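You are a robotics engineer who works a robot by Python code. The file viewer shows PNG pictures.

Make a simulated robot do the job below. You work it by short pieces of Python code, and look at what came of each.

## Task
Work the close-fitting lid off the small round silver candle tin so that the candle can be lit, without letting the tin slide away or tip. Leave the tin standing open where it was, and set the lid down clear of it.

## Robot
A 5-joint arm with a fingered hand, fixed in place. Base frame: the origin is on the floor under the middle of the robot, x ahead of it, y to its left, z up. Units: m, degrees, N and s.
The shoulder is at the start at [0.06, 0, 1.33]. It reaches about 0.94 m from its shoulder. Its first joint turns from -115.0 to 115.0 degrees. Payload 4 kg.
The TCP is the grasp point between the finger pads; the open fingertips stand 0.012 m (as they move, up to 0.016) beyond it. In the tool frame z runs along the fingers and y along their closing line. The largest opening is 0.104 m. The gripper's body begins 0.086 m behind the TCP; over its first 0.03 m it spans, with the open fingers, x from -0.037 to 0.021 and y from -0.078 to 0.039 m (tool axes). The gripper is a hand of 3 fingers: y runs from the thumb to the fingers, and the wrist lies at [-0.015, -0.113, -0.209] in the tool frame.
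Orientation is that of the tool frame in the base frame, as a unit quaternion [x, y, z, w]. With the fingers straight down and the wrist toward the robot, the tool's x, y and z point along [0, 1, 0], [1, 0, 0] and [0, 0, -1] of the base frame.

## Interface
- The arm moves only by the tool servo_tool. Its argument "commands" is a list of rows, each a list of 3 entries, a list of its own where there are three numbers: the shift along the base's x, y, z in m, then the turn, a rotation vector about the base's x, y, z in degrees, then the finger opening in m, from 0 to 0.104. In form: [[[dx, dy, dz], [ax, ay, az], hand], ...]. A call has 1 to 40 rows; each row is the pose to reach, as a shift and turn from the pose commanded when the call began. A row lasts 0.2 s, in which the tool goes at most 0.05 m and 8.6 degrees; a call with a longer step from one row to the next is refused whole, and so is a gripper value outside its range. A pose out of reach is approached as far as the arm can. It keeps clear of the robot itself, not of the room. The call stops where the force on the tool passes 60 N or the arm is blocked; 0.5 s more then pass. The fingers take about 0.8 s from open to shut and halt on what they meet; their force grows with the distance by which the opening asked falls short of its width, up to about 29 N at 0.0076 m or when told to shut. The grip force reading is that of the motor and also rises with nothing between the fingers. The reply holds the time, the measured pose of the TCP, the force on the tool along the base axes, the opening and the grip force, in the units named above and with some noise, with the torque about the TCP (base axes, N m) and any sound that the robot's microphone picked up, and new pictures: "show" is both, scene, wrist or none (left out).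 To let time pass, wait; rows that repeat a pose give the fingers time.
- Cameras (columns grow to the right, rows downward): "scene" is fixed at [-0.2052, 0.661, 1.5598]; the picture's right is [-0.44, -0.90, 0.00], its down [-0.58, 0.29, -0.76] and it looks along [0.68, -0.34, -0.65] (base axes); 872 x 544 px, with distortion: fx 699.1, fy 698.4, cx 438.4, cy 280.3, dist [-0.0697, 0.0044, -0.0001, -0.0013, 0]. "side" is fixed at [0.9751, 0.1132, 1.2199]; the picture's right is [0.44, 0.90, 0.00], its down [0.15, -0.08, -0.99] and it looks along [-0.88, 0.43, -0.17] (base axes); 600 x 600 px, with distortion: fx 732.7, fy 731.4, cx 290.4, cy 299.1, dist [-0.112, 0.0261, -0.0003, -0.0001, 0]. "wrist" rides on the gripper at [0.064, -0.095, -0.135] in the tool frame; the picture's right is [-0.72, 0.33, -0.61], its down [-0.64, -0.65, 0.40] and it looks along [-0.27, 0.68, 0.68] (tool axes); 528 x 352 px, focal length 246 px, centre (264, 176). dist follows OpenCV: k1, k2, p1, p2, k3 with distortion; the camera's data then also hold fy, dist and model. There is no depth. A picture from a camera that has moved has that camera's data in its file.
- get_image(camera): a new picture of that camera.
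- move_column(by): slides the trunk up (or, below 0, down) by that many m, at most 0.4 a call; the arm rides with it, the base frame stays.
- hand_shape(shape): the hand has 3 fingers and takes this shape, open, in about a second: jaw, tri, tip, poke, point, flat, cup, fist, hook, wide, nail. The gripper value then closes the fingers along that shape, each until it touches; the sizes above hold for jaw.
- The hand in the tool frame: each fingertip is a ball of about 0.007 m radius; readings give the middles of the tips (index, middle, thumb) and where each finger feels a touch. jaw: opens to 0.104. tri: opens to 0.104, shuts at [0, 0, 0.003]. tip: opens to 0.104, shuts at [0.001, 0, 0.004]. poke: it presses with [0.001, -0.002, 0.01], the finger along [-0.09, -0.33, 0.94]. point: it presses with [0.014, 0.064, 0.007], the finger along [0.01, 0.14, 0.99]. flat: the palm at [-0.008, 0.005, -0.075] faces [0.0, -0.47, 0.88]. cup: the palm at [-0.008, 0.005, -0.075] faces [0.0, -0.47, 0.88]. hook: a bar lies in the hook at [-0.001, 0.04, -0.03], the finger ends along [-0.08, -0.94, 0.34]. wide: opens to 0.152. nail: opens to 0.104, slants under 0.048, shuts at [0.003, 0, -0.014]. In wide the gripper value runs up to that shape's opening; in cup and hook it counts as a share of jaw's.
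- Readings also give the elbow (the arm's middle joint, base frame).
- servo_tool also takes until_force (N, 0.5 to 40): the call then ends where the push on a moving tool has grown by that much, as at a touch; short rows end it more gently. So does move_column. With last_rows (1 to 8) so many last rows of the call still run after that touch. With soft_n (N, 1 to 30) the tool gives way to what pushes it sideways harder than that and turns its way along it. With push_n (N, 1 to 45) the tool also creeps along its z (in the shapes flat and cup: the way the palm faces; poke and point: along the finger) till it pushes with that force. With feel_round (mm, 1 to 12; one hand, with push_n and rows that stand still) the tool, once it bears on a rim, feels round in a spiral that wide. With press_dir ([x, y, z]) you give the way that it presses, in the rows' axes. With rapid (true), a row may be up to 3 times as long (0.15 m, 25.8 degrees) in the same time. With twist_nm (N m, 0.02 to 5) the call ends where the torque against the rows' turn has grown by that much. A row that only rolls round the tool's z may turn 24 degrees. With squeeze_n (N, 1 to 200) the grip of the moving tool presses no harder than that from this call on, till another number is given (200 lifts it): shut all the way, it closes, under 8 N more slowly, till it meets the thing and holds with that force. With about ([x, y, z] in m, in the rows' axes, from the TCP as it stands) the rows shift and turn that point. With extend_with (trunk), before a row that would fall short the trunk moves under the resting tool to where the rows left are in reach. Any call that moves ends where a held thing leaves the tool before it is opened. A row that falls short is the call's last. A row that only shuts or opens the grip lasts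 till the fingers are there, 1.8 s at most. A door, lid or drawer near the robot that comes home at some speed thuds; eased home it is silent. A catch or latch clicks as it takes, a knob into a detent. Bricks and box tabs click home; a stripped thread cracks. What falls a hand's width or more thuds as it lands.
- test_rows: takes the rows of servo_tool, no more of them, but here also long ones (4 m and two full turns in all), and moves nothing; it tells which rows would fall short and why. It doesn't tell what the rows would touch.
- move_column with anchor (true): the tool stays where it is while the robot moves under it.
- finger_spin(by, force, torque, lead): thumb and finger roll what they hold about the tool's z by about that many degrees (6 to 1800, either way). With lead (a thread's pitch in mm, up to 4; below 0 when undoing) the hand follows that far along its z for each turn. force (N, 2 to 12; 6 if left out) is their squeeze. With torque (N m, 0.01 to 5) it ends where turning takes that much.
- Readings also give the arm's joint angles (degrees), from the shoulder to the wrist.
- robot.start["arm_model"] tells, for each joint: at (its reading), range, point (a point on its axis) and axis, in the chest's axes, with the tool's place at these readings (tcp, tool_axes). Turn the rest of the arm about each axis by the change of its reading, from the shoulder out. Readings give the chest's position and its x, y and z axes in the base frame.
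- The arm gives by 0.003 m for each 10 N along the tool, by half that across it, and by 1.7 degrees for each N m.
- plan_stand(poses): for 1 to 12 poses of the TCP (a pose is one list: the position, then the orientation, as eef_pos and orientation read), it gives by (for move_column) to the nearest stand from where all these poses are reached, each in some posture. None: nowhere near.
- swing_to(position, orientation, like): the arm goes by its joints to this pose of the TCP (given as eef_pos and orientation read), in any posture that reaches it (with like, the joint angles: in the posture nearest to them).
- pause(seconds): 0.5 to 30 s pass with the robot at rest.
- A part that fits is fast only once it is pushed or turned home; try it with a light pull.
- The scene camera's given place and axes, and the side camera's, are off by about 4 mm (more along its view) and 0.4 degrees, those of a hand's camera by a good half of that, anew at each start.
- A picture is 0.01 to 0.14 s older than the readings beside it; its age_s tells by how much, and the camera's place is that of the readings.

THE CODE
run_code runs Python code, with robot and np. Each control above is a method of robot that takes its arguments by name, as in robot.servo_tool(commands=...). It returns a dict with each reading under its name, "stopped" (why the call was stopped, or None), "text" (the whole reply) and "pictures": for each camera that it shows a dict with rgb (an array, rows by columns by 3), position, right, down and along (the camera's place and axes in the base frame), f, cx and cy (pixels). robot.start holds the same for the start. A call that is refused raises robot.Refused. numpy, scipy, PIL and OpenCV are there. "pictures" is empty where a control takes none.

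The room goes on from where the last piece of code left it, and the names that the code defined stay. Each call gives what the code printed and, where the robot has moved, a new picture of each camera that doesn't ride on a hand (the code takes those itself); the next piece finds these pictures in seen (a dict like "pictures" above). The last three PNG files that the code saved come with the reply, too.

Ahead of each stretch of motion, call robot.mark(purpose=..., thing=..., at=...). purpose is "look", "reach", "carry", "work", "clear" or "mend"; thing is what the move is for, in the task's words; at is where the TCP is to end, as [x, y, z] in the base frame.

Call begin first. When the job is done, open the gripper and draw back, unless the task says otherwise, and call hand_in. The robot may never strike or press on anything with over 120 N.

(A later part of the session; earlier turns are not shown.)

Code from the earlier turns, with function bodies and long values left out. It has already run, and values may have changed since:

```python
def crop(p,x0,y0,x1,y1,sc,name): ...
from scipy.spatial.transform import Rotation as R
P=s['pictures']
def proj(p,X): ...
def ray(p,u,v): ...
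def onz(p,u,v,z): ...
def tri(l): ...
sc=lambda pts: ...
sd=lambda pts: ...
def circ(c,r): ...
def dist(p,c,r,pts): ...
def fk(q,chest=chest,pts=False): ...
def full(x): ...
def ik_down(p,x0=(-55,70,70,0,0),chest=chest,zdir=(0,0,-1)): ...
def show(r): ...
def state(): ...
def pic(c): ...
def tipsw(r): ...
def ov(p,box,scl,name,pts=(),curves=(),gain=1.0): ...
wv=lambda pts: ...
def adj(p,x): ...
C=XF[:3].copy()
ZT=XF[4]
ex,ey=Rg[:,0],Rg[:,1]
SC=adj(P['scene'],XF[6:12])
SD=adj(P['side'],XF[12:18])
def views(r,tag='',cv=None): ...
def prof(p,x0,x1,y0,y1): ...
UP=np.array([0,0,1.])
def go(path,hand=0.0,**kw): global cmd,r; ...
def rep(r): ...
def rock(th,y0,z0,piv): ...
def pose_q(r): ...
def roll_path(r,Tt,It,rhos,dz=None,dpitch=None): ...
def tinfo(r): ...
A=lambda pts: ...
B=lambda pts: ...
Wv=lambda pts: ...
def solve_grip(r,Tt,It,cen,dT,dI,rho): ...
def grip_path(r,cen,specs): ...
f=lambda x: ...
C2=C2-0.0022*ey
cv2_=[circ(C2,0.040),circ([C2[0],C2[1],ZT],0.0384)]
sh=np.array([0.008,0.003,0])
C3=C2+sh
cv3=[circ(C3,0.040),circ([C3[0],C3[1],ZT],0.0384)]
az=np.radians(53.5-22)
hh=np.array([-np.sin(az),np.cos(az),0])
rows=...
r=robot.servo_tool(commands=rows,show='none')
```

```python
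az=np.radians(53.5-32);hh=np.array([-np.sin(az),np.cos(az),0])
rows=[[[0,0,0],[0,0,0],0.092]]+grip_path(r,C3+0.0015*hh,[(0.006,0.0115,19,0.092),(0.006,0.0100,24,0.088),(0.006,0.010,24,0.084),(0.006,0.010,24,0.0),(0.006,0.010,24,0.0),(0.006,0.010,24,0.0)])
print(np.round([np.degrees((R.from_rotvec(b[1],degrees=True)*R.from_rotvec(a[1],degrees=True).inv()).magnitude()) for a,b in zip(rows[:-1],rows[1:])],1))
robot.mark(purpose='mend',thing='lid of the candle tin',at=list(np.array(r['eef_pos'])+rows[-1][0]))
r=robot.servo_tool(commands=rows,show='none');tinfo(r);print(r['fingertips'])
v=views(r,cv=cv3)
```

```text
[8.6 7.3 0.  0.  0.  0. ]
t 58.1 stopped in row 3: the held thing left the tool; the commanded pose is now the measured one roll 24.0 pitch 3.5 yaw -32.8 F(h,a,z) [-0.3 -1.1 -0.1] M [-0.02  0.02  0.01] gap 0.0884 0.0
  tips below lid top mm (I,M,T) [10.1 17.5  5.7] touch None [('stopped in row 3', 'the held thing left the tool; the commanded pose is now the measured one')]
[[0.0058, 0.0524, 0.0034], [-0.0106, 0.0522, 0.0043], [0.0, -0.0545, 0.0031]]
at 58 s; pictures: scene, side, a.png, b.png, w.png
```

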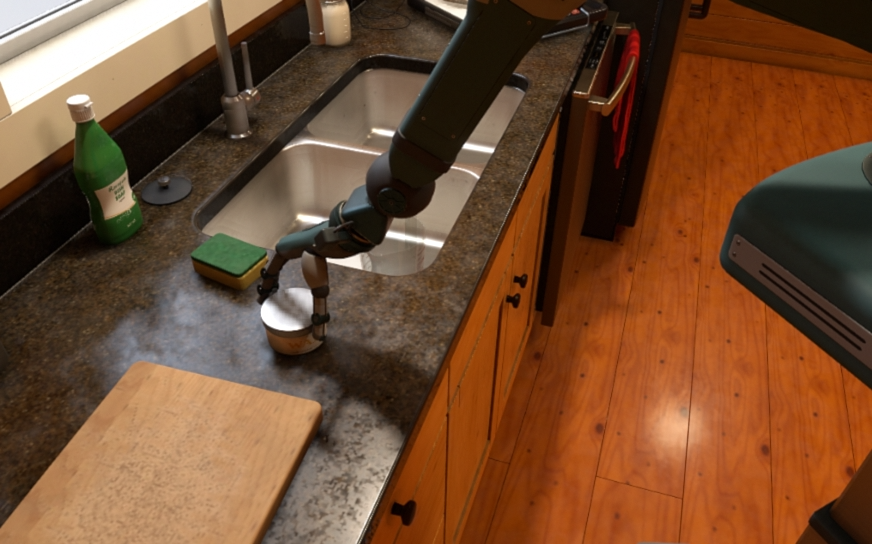

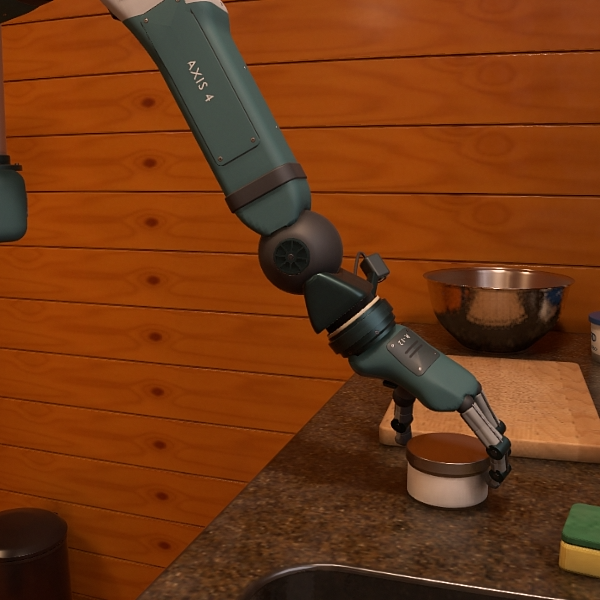

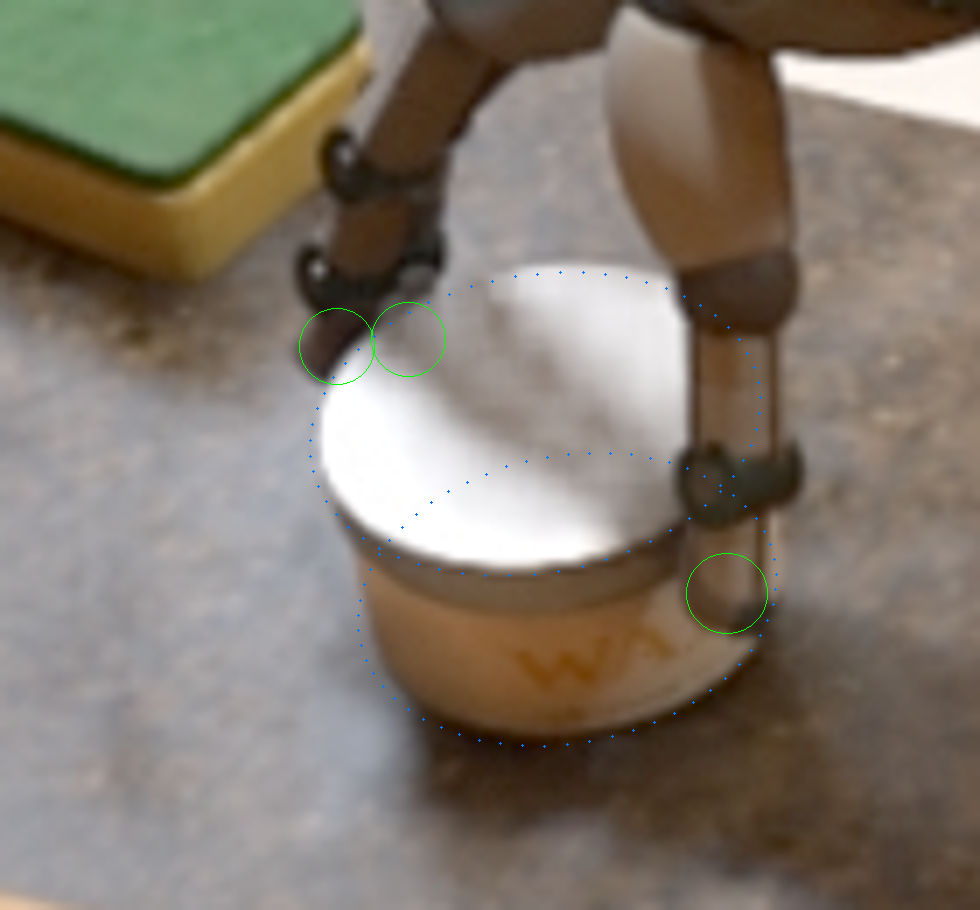

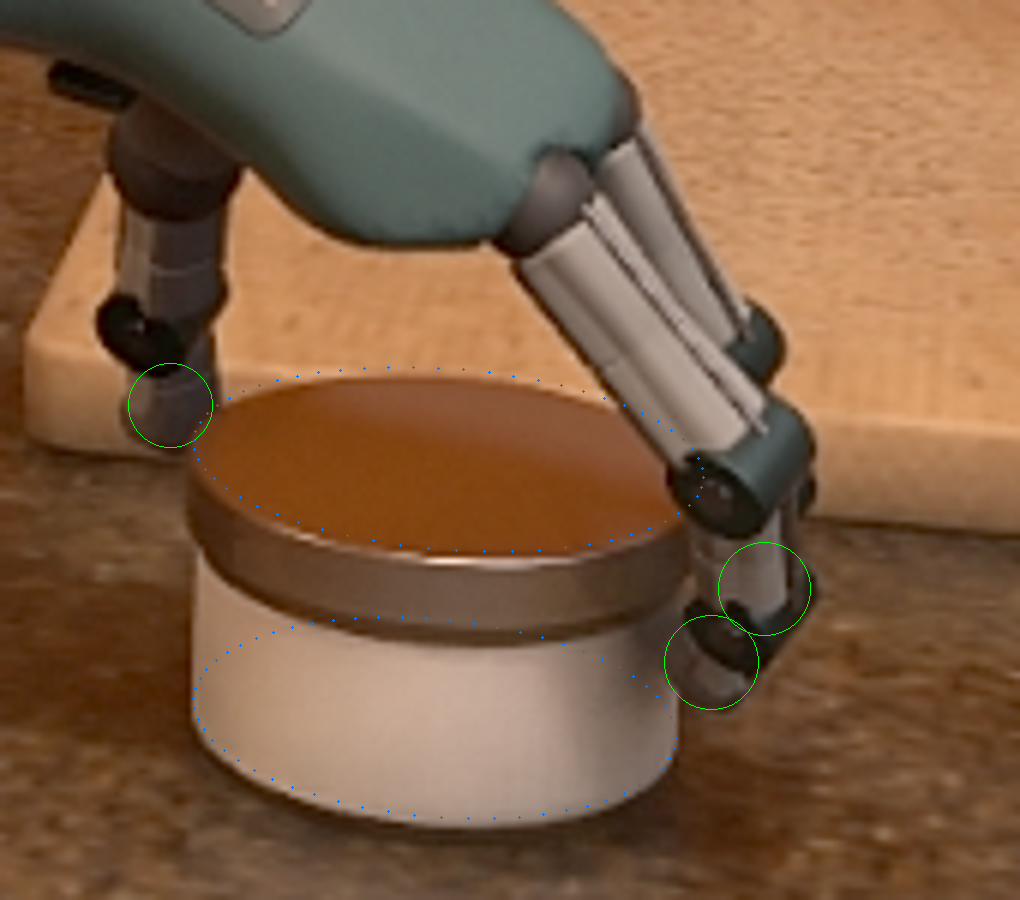

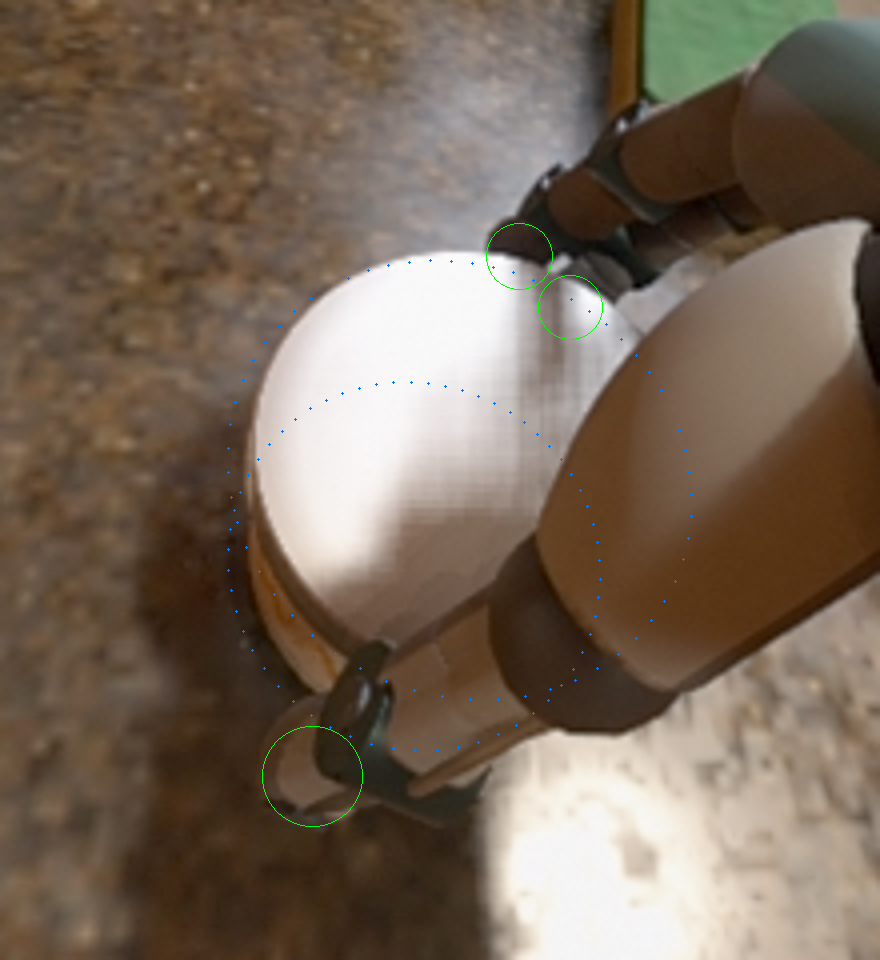

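```python
C3=C3+np.array([0.0022,-0.0012,0]);cv3=[circ(C3,0.040),circ([C3[0],C3[1],ZT],0.0384)]
rows=grip_path(r,C3+0.001*hh,[(0.006,0.010,24,0.084),(0.006,0.010,24,0.0),(0.006,0.010,24,0.0),(0.006,0.010,24,0.0)]);print(rows[-1])
robot.mark(purpose='mend',thing='lid of the candle tin',at=list(np.array(r['eef_pos'])+rows[-1][0]))
r=robot.servo_tool(commands=rows,show='none');tinfo(r);print(r['fingertips'])
v=views(r,cv=cv3)
```

```text
[[np.float64(0.0014490205906462217), np.float64(-0.0013484832076491315), np.float64(0.00017448944758235996)], [np.float64(0.07981504147210294), np.float64(-0.1510009905874304), np.float64(-0.08883977941558296)], 0.0]
t 59.6 None roll 23.9 pitch 3.4 yaw -32.8 F(h,a,z) [ 0.1 -0.3  0.3] M [-0.01 -0.01 -0.01] gap 0.0758 29.0
  tips below lid top mm (I,M,T) [11.7 16.9  6.2] touch [[0.005, 0.0409, 0.0038], [-0.0096, 0.0388, 0.0044], [0.0004, -0.04, 0.0009]] []
[[0.0059, 0.0449, 0.0052], [-0.0104, 0.0429, 0.0038], [-0.0006, -0.0437, 0.0021]]
at 60 s; pictures: scene, side, a.png, b.png, w.png
```

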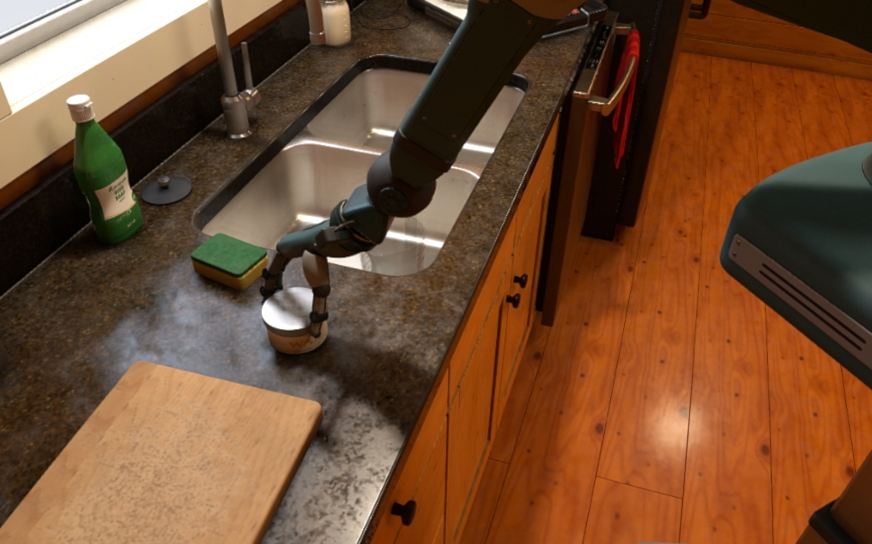

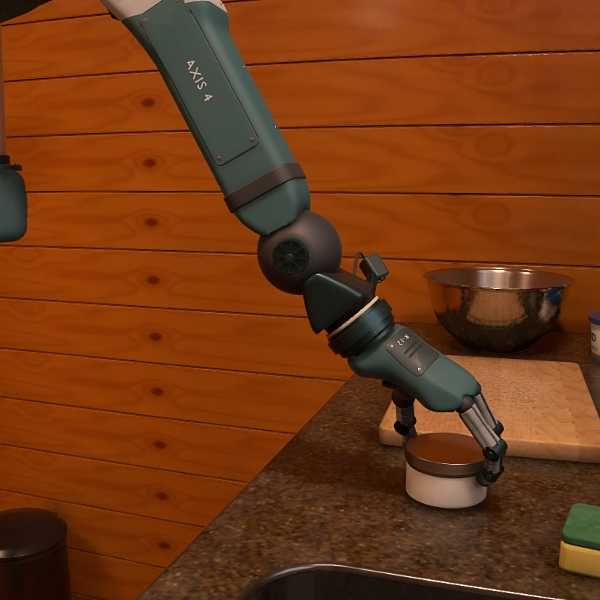

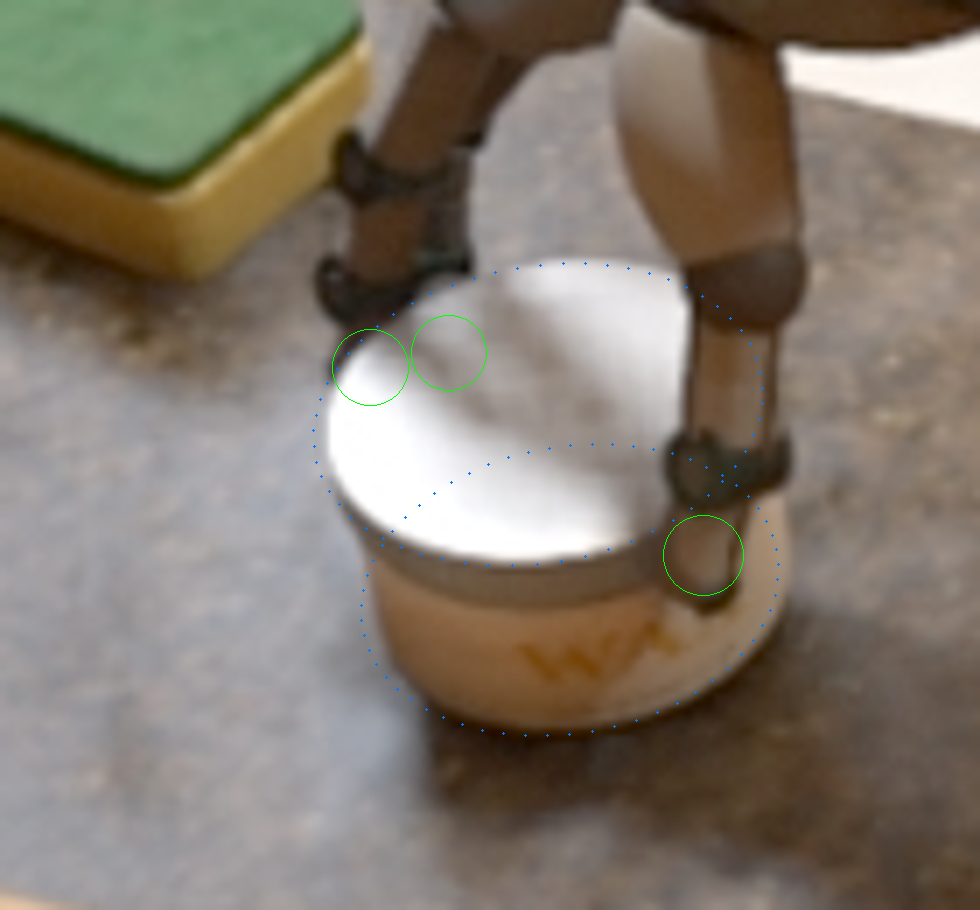

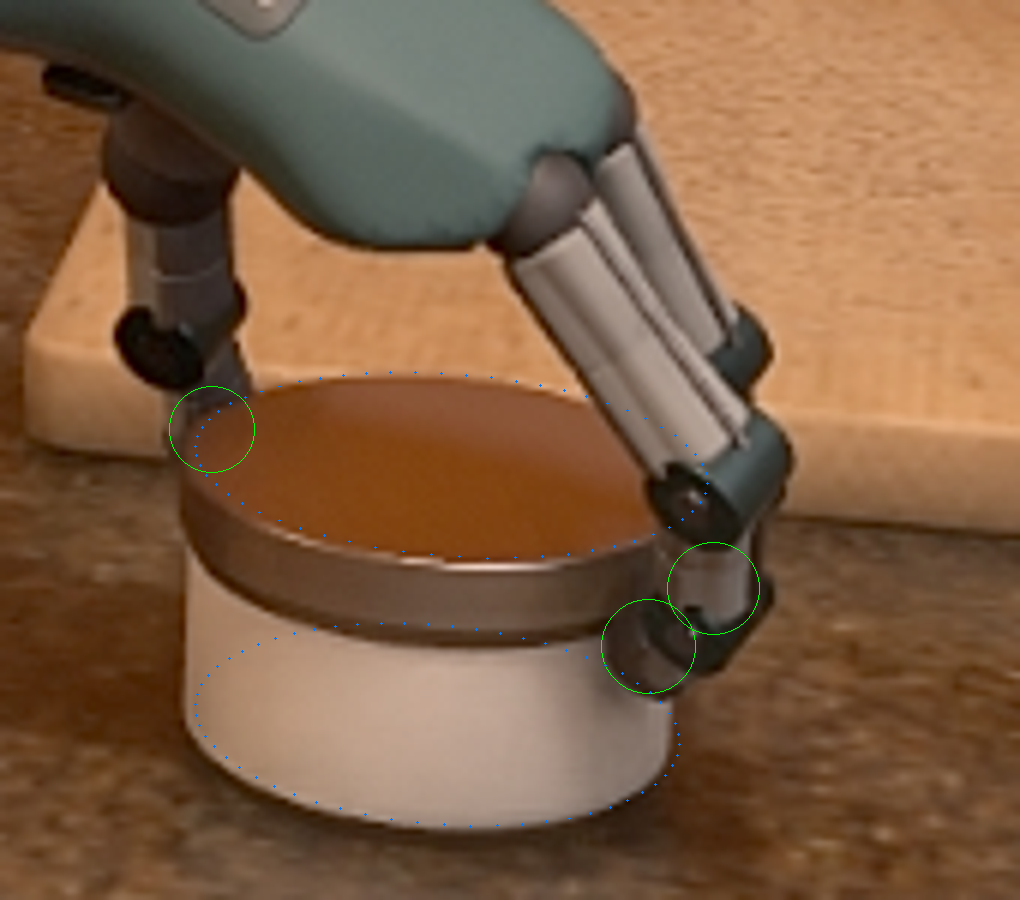

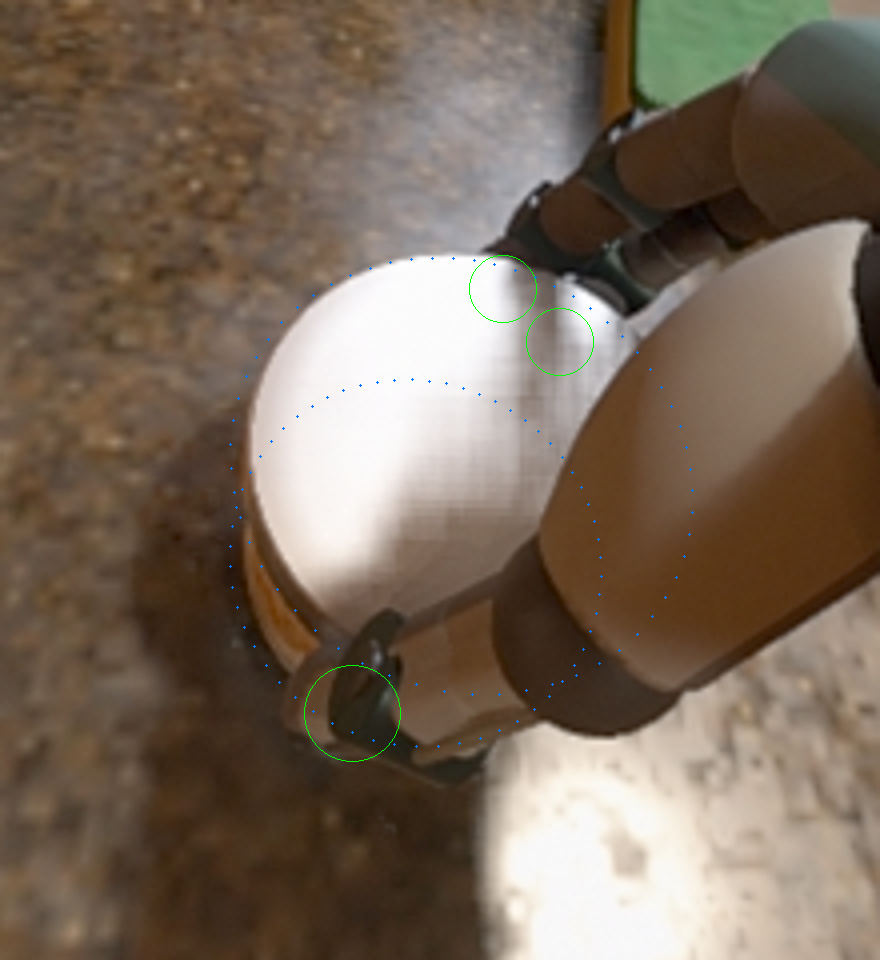

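```python
Tt=np.array([0.0,-0.040,0.001]);It=np.array([0.0053,0.041,0.004])
rhos=np.array([1,2.5,4,5.5,7,8.5,10,11.5,13,14,14,14]);dz=np.full(12,0.0003)
rows,info,m=roll_path(r,Tt,It,rhos,dz)
az=np.radians(53.5-38);hh=np.array([-np.sin(az),np.cos(az),0])
def add_shift(rows,shifts,r):
    # shift sideways, with the small yaw that the arm's first joint brings with it
    p=np.array(r['eef_pos'])[:2]-[0.06,0];out=[]
    for row,sft in zip(rows,shifts):
        dyaw=np.degrees((p[0]*sft[1]-p[1]*sft[0])/(p@p))
        rv=(R.from_rotvec([0,0,dyaw],degrees=True)*R.from_rotvec(row[1],degrees=True)).as_rotvec(degrees=True)
        out.append([list(np.array(row[0])+sft),list(rv),row[2]])
    return out
rows=add_shift(rows,[hh*0.0008*a for a in rhos],r)
robot.mark(purpose='work',thing='lid of the candle tin',at=list(np.array(r['eef_pos'])+rows[-1][0]))
r=robot.servo_tool(commands=rows,show='none');tinfo(r);print(r['force'],r['fingertips'])
v=views(r)
```

```text
t 62.3 None roll 37.9 pitch 4.0 yaw -43.6 F(h,a,z) [-0.3  0.8  2.9] M [-0.1  -0.18 -0.08] gap 0.0745 28.9
  tips below lid top mm (I,M,T) [ 7.5 17.1  4. ] touch [[0.0057, 0.039, 0.0042], [-0.0103, 0.0389, 0.0047], [-0.0003, -0.0402, 0.0002]] []
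[-0.5, -0.4, 2.5] [[0.0068, 0.0426, 0.0046], [-0.0109, 0.0433, 0.003], [-0.0006, -0.0437, 0.0021]]
at 62 s; pictures: scene, side, a.png, b.png, w.png
```

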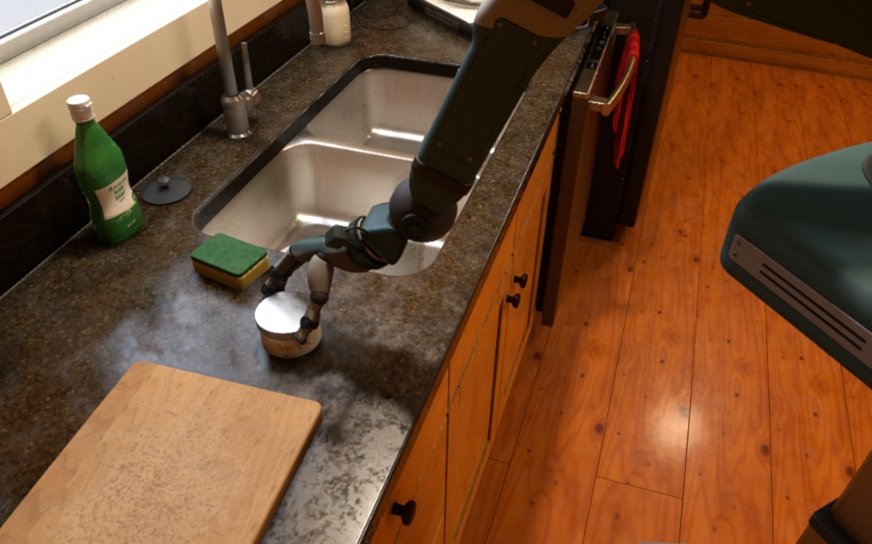

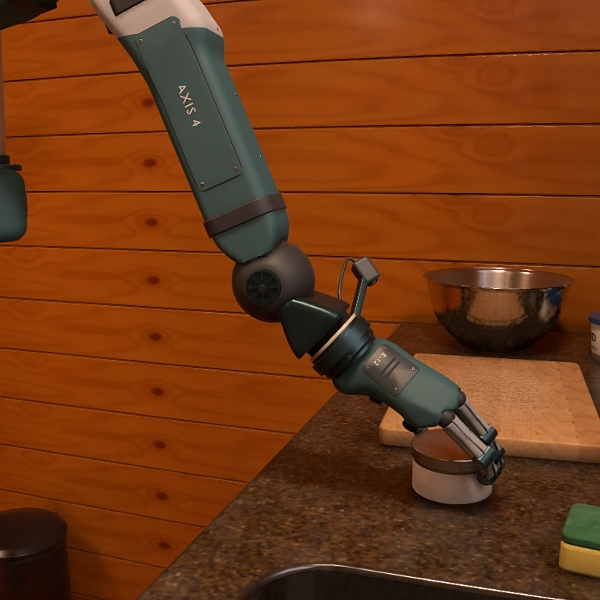

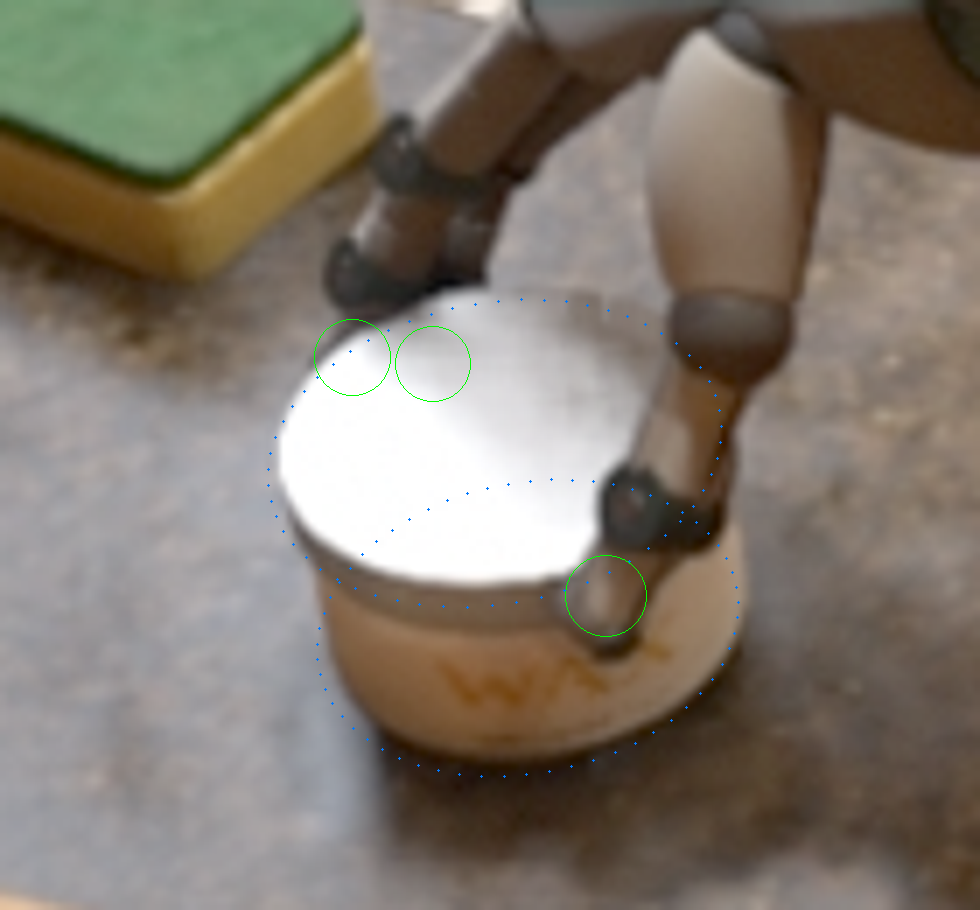

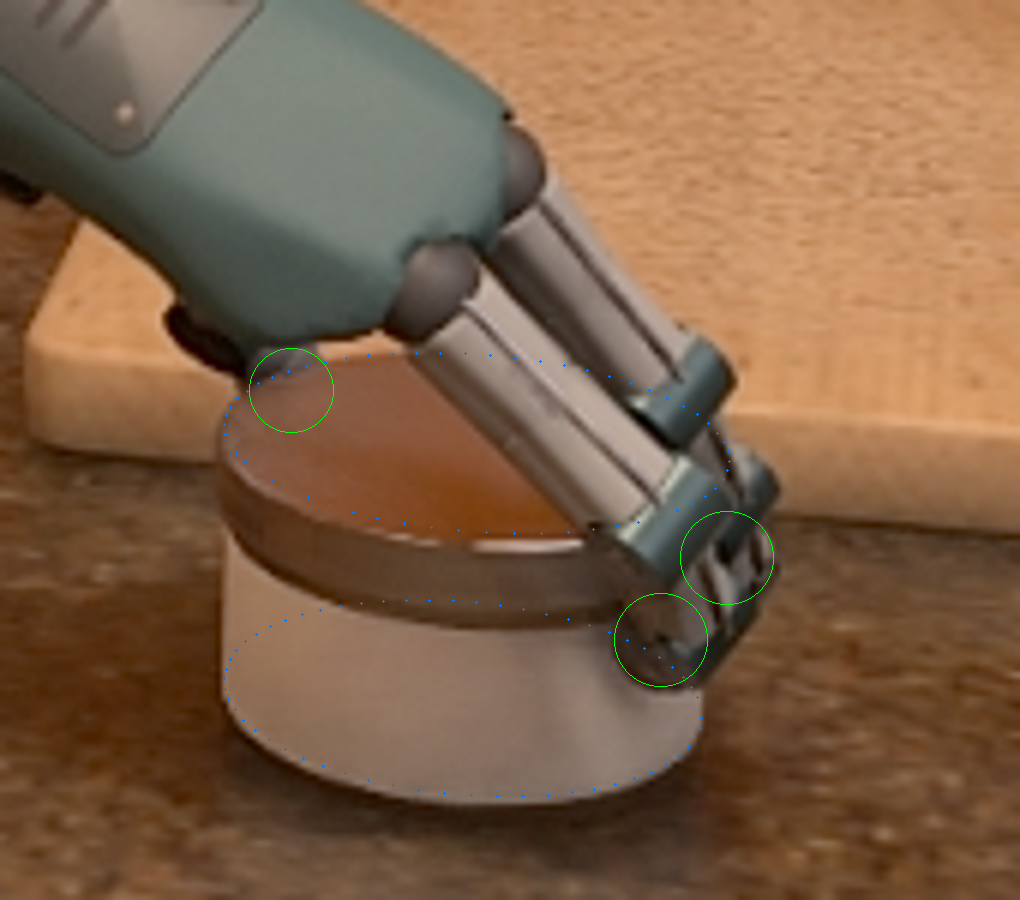

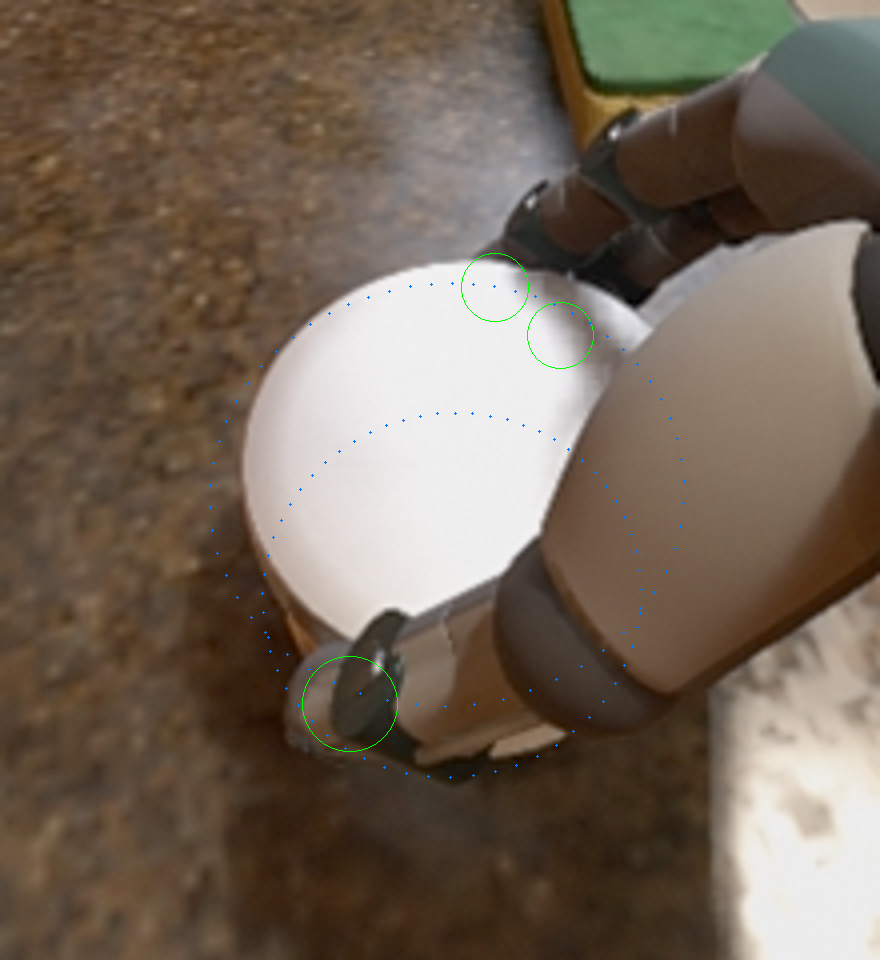

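```python
ov(dict(SC,rgb=P['scene']['rgb']),(110,340,350,470),4,'a.png',gain=1.3)
ov(dict(SD,rgb=P['side']['rgb']),(360,400,600,490),4,'b.png',gain=1.5)
X,e=tri([(SC,321,404),(SD,380,428)]);print(X,e)
for uv in[(140,362),(200,374),(260,389),(315,401)]:print(uv,onz(SC,*uv,0.938))
for uv in[(385,444),(410,447),(500,456),(550,459),(598,462)]:print(uv,onz(SD,*uv,ZT))
for uv in[(416,353),(578,363)]:print(uv,onz(SD,*uv,0.938))
```

```text
[0.3117 0.547  0.9342] [array([ 0.2285, -0.0038]), array([ 0.1815, -0.0717])]
(140, 362) [0.4665 0.7249 0.938 ]
(200, 374) [0.4149 0.6626 0.938 ]
(260, 389) [0.3609 0.6044 0.938 ]
(315, 401) [0.3159 0.5526 0.938 ]
(385, 444) [0.3223 0.5471 0.9186]
(410, 447) [0.3425 0.5669 0.9186]
(500, 456) [0.4091 0.6383 0.9186]
(550, 459) [0.441  0.6803 0.9186]
(598, 462) [0.4719 0.7196 0.9186]
(416, 353) [0.0559 0.7785 0.938 ]
(578, 363) [0.2175 0.9623 0.938 ]
at 62 s; pictures: a.png, b.png
```

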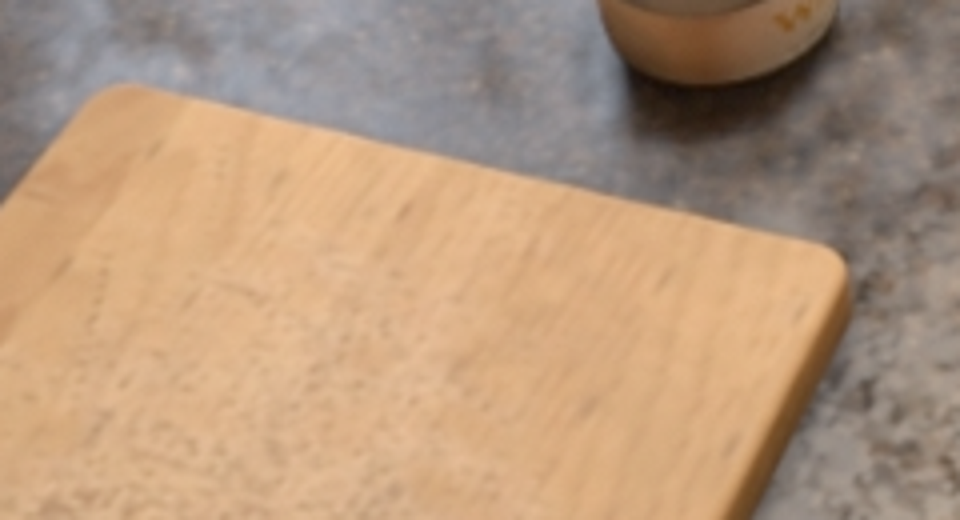

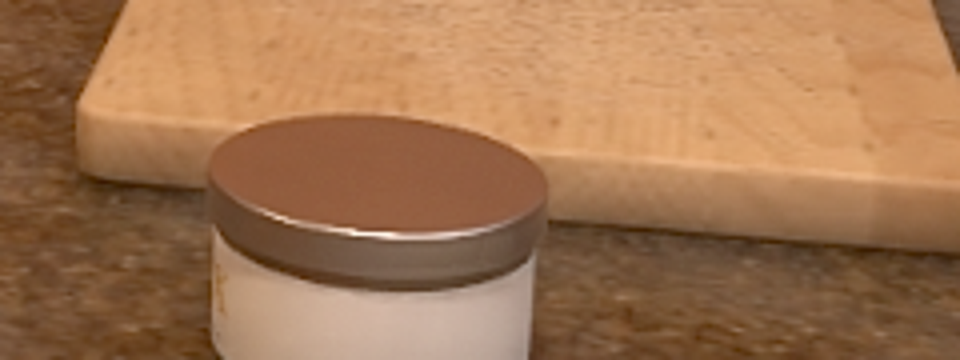

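```python
Rm=R.from_quat(r['orientation']).as_matrix();cen0=np.array(r['eef_pos'])+Rm@np.array([-0.001,0.0005,0.0035]);print(cen0-C)
rr=np.array([37,34,30,26,22,18,14.5,11,8,5,2.5,1,1,1]);rows=[]
for i,a in enumerate(rr):
    k=(38-a)/37;pr=0.003*min(1,(i+1)/2)
    cen=cen0+np.array([0.006,-0.008,0])*k
    rows+=grip_path(r,cen,[(0.004+0.0015*k+pr,0.0075+0.0085*k+pr,a,0.0)])
print(np.round([np.degrees((R.from_rotvec(b[1],degrees=True)*R.from_rotvec(a[1],degrees=True).inv()).magnitude()) for a,b in zip(rows[:-1],rows[1:])],1));print(np.round(rows[0][0],4),np.round(rows[-1][0],4))
robot.mark(purpose='mend',thing='lid of the candle tin',at=list(np.array(r['eef_pos'])+rows[-1][0]))
r=robot.servo_tool(commands=rows,show='none');tinfo(r);print(r['force'],r['fingertips'])
v=views(r)
```

```text
[ 0.003   0.0012 -0.0085]
[3.6 5.1 5.4 5.7 6.2 5.8 6.1 5.5 5.8 4.9 3.  0.  0. ]
[ 0.0002 -0.0002 -0.0013] [ 0.0052 -0.0061 -0.0052]
t 65.2 None roll 1.1 pitch 5.9 yaw -2.9 F(h,a,z) [-1.   1.7  4.8] M [-0.12  0.04 -0.07] gap 0.072 29.3
  tips below lid top mm (I,M,T) [17.1 16.6  7.1] touch [[0.006, 0.0392, -0.0021], [-0.0094, 0.0389, 0.0041], [-0.0003, -0.0397, 0.0016]] []
[1.1, -0.2, 4.9] [[0.0056, 0.0421, 0.0045], [-0.0104, 0.0428, 0.0036], [0.001, -0.0435, 0.0031]]
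at 65 s; pictures: scene, side, a.png, b.png, w.png
```

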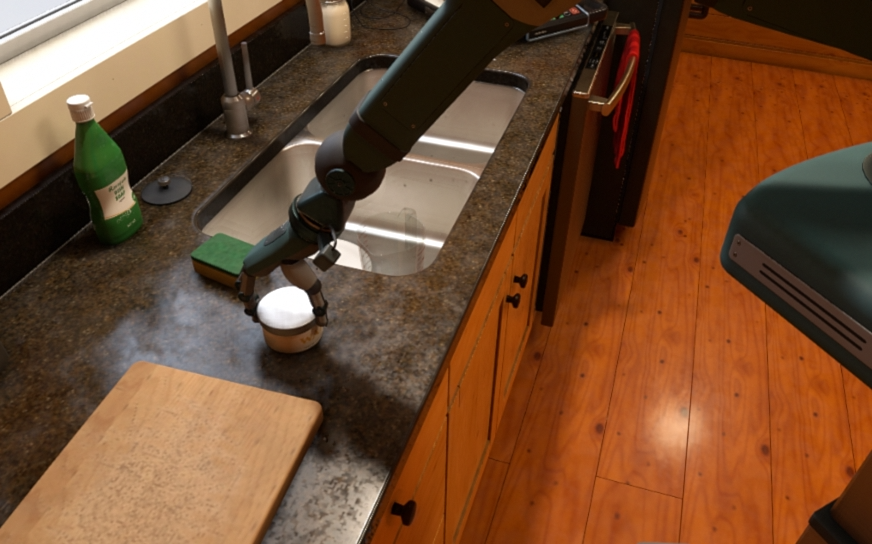

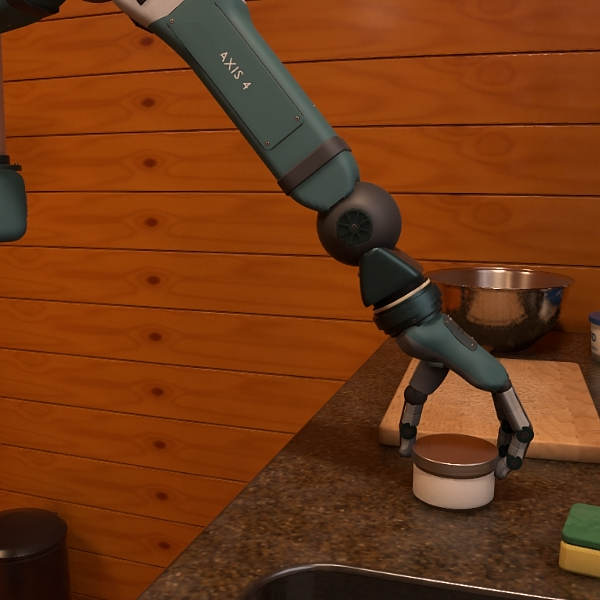

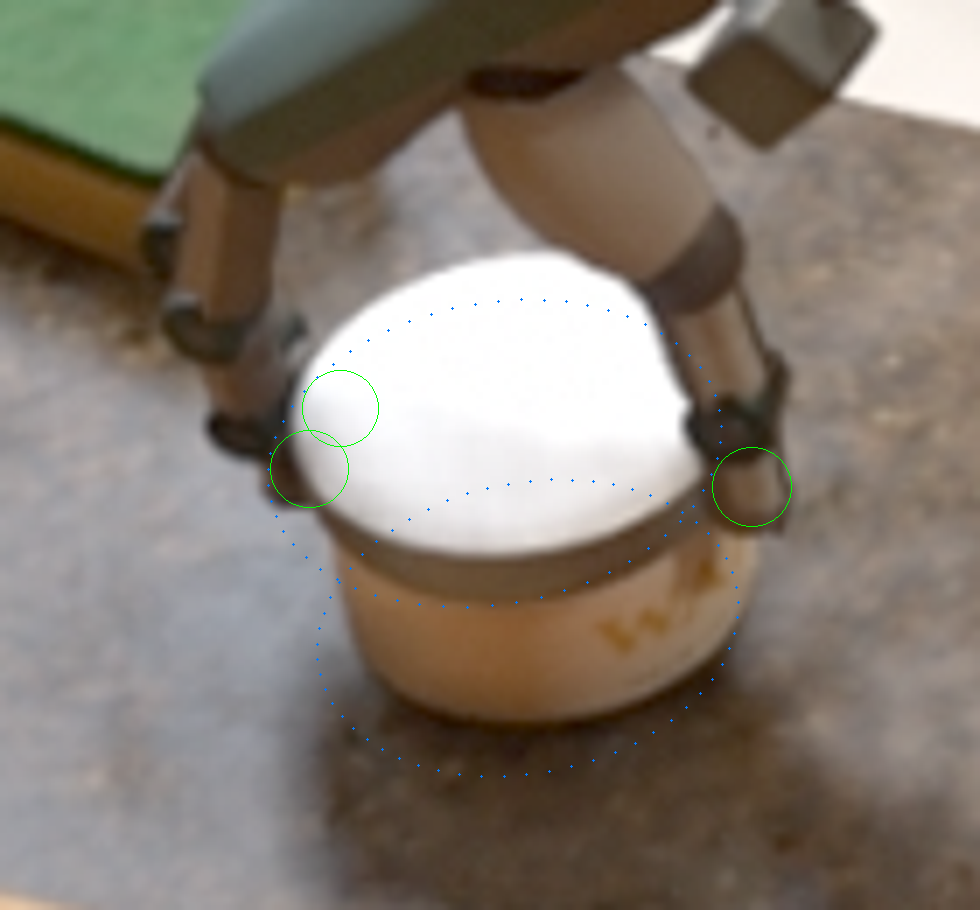

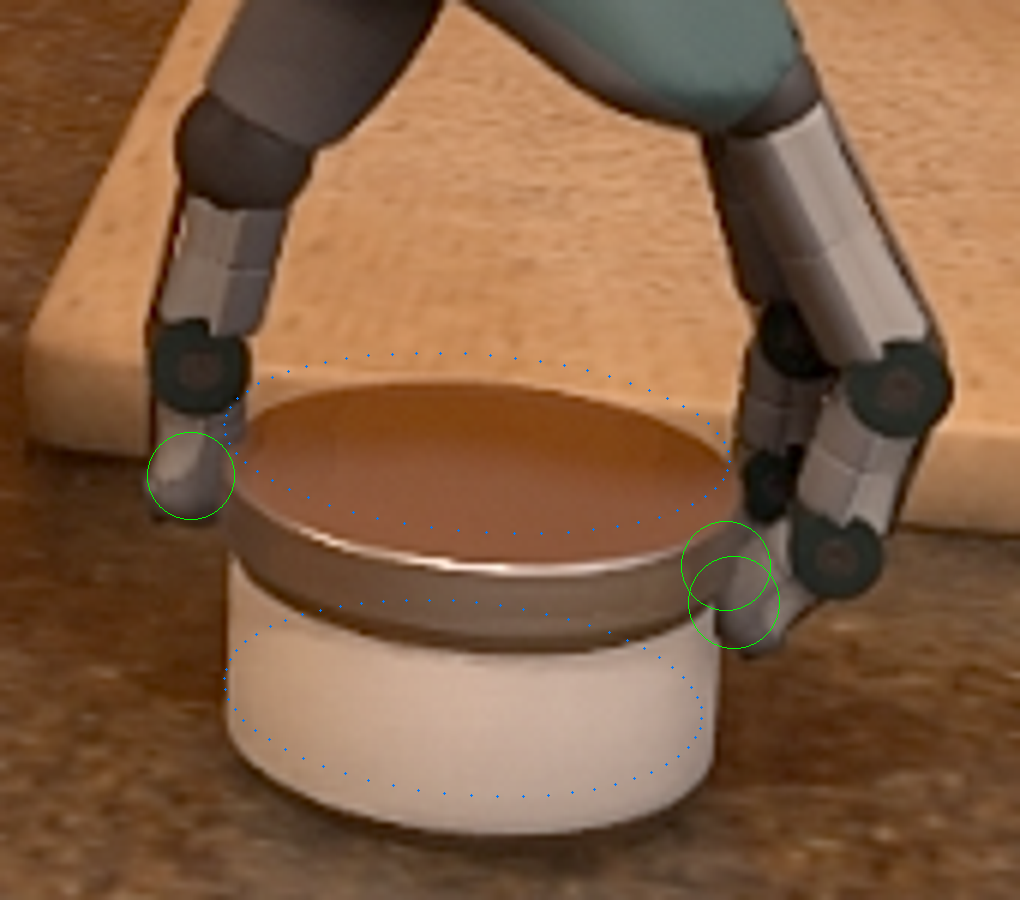

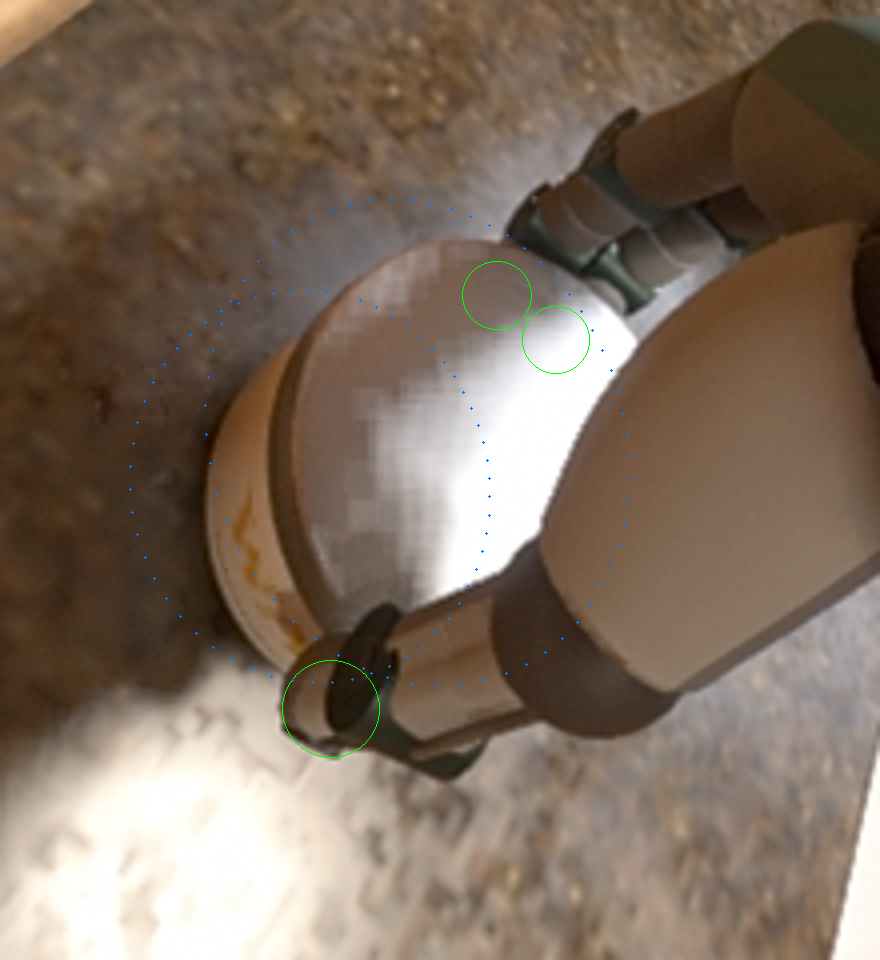

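```python
Tt=np.array([0.0,-0.040,0.0015]);It=np.array([0.006,0.040,-0.002])
rhos=np.array([0.5,2,3.5,5,6.5,8,9.5,11,12.5,14,15.5]);dz=np.array([0.003,0.005]+[0.0055]*9)
rows,info,m=roll_path(r,Tt,It,rhos,dz)
sh=[];p=np.zeros(3);last=0;lr=0
for (rho,yw,_) in info:
    az=np.radians(53.5-2.9+yw);a_=np.array([np.cos(az),np.sin(az),0]);h_=np.cross(UP,a_)
    p=p+h_*0.001*(rho-lr)+a_*0.6*0.038*np.radians(last-yw);last=yw;lr=rho;sh.append(p.copy())
print(p,info[-1])
rows=add_shift(rows,sh,r)
robot.mark(purpose='work',thing='lid of the candle tin',at=list(np.array(r['eef_pos'])+rows[-1][0]))
r=robot.servo_tool(commands=rows,show='none');tinfo(r);print(r['force'],r['fingertips'])
v=views(r)
```

```text
[-0.0015  0.0182  0.    ] (np.float64(15.5), np.float64(-24.6), array([-51.3,  65. ,  81. ,   0.2,  31. ]))
t 68.0 None roll 16.2 pitch 7.1 yaw -25.2 F(h,a,z) [0.7 0.6 1.8] M [-0.08 -0.13 -0.02] gap 0.0707 29.2
  tips below lid top mm (I,M,T) [14.3 17.9  4.5] touch [[0.0053, 0.0399, -0.0004], [-0.01, 0.0388, 0.0041], [-0.0008, -0.0403, -0.0007]] []
[0.2, 0.9, 1.8] [[0.0056, 0.0421, 0.0045], [-0.0111, 0.0425, 0.0034], [-0.0004, -0.044, 0.0036]]
at 68 s; pictures: scene, side, a.png, b.png, w.png
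```

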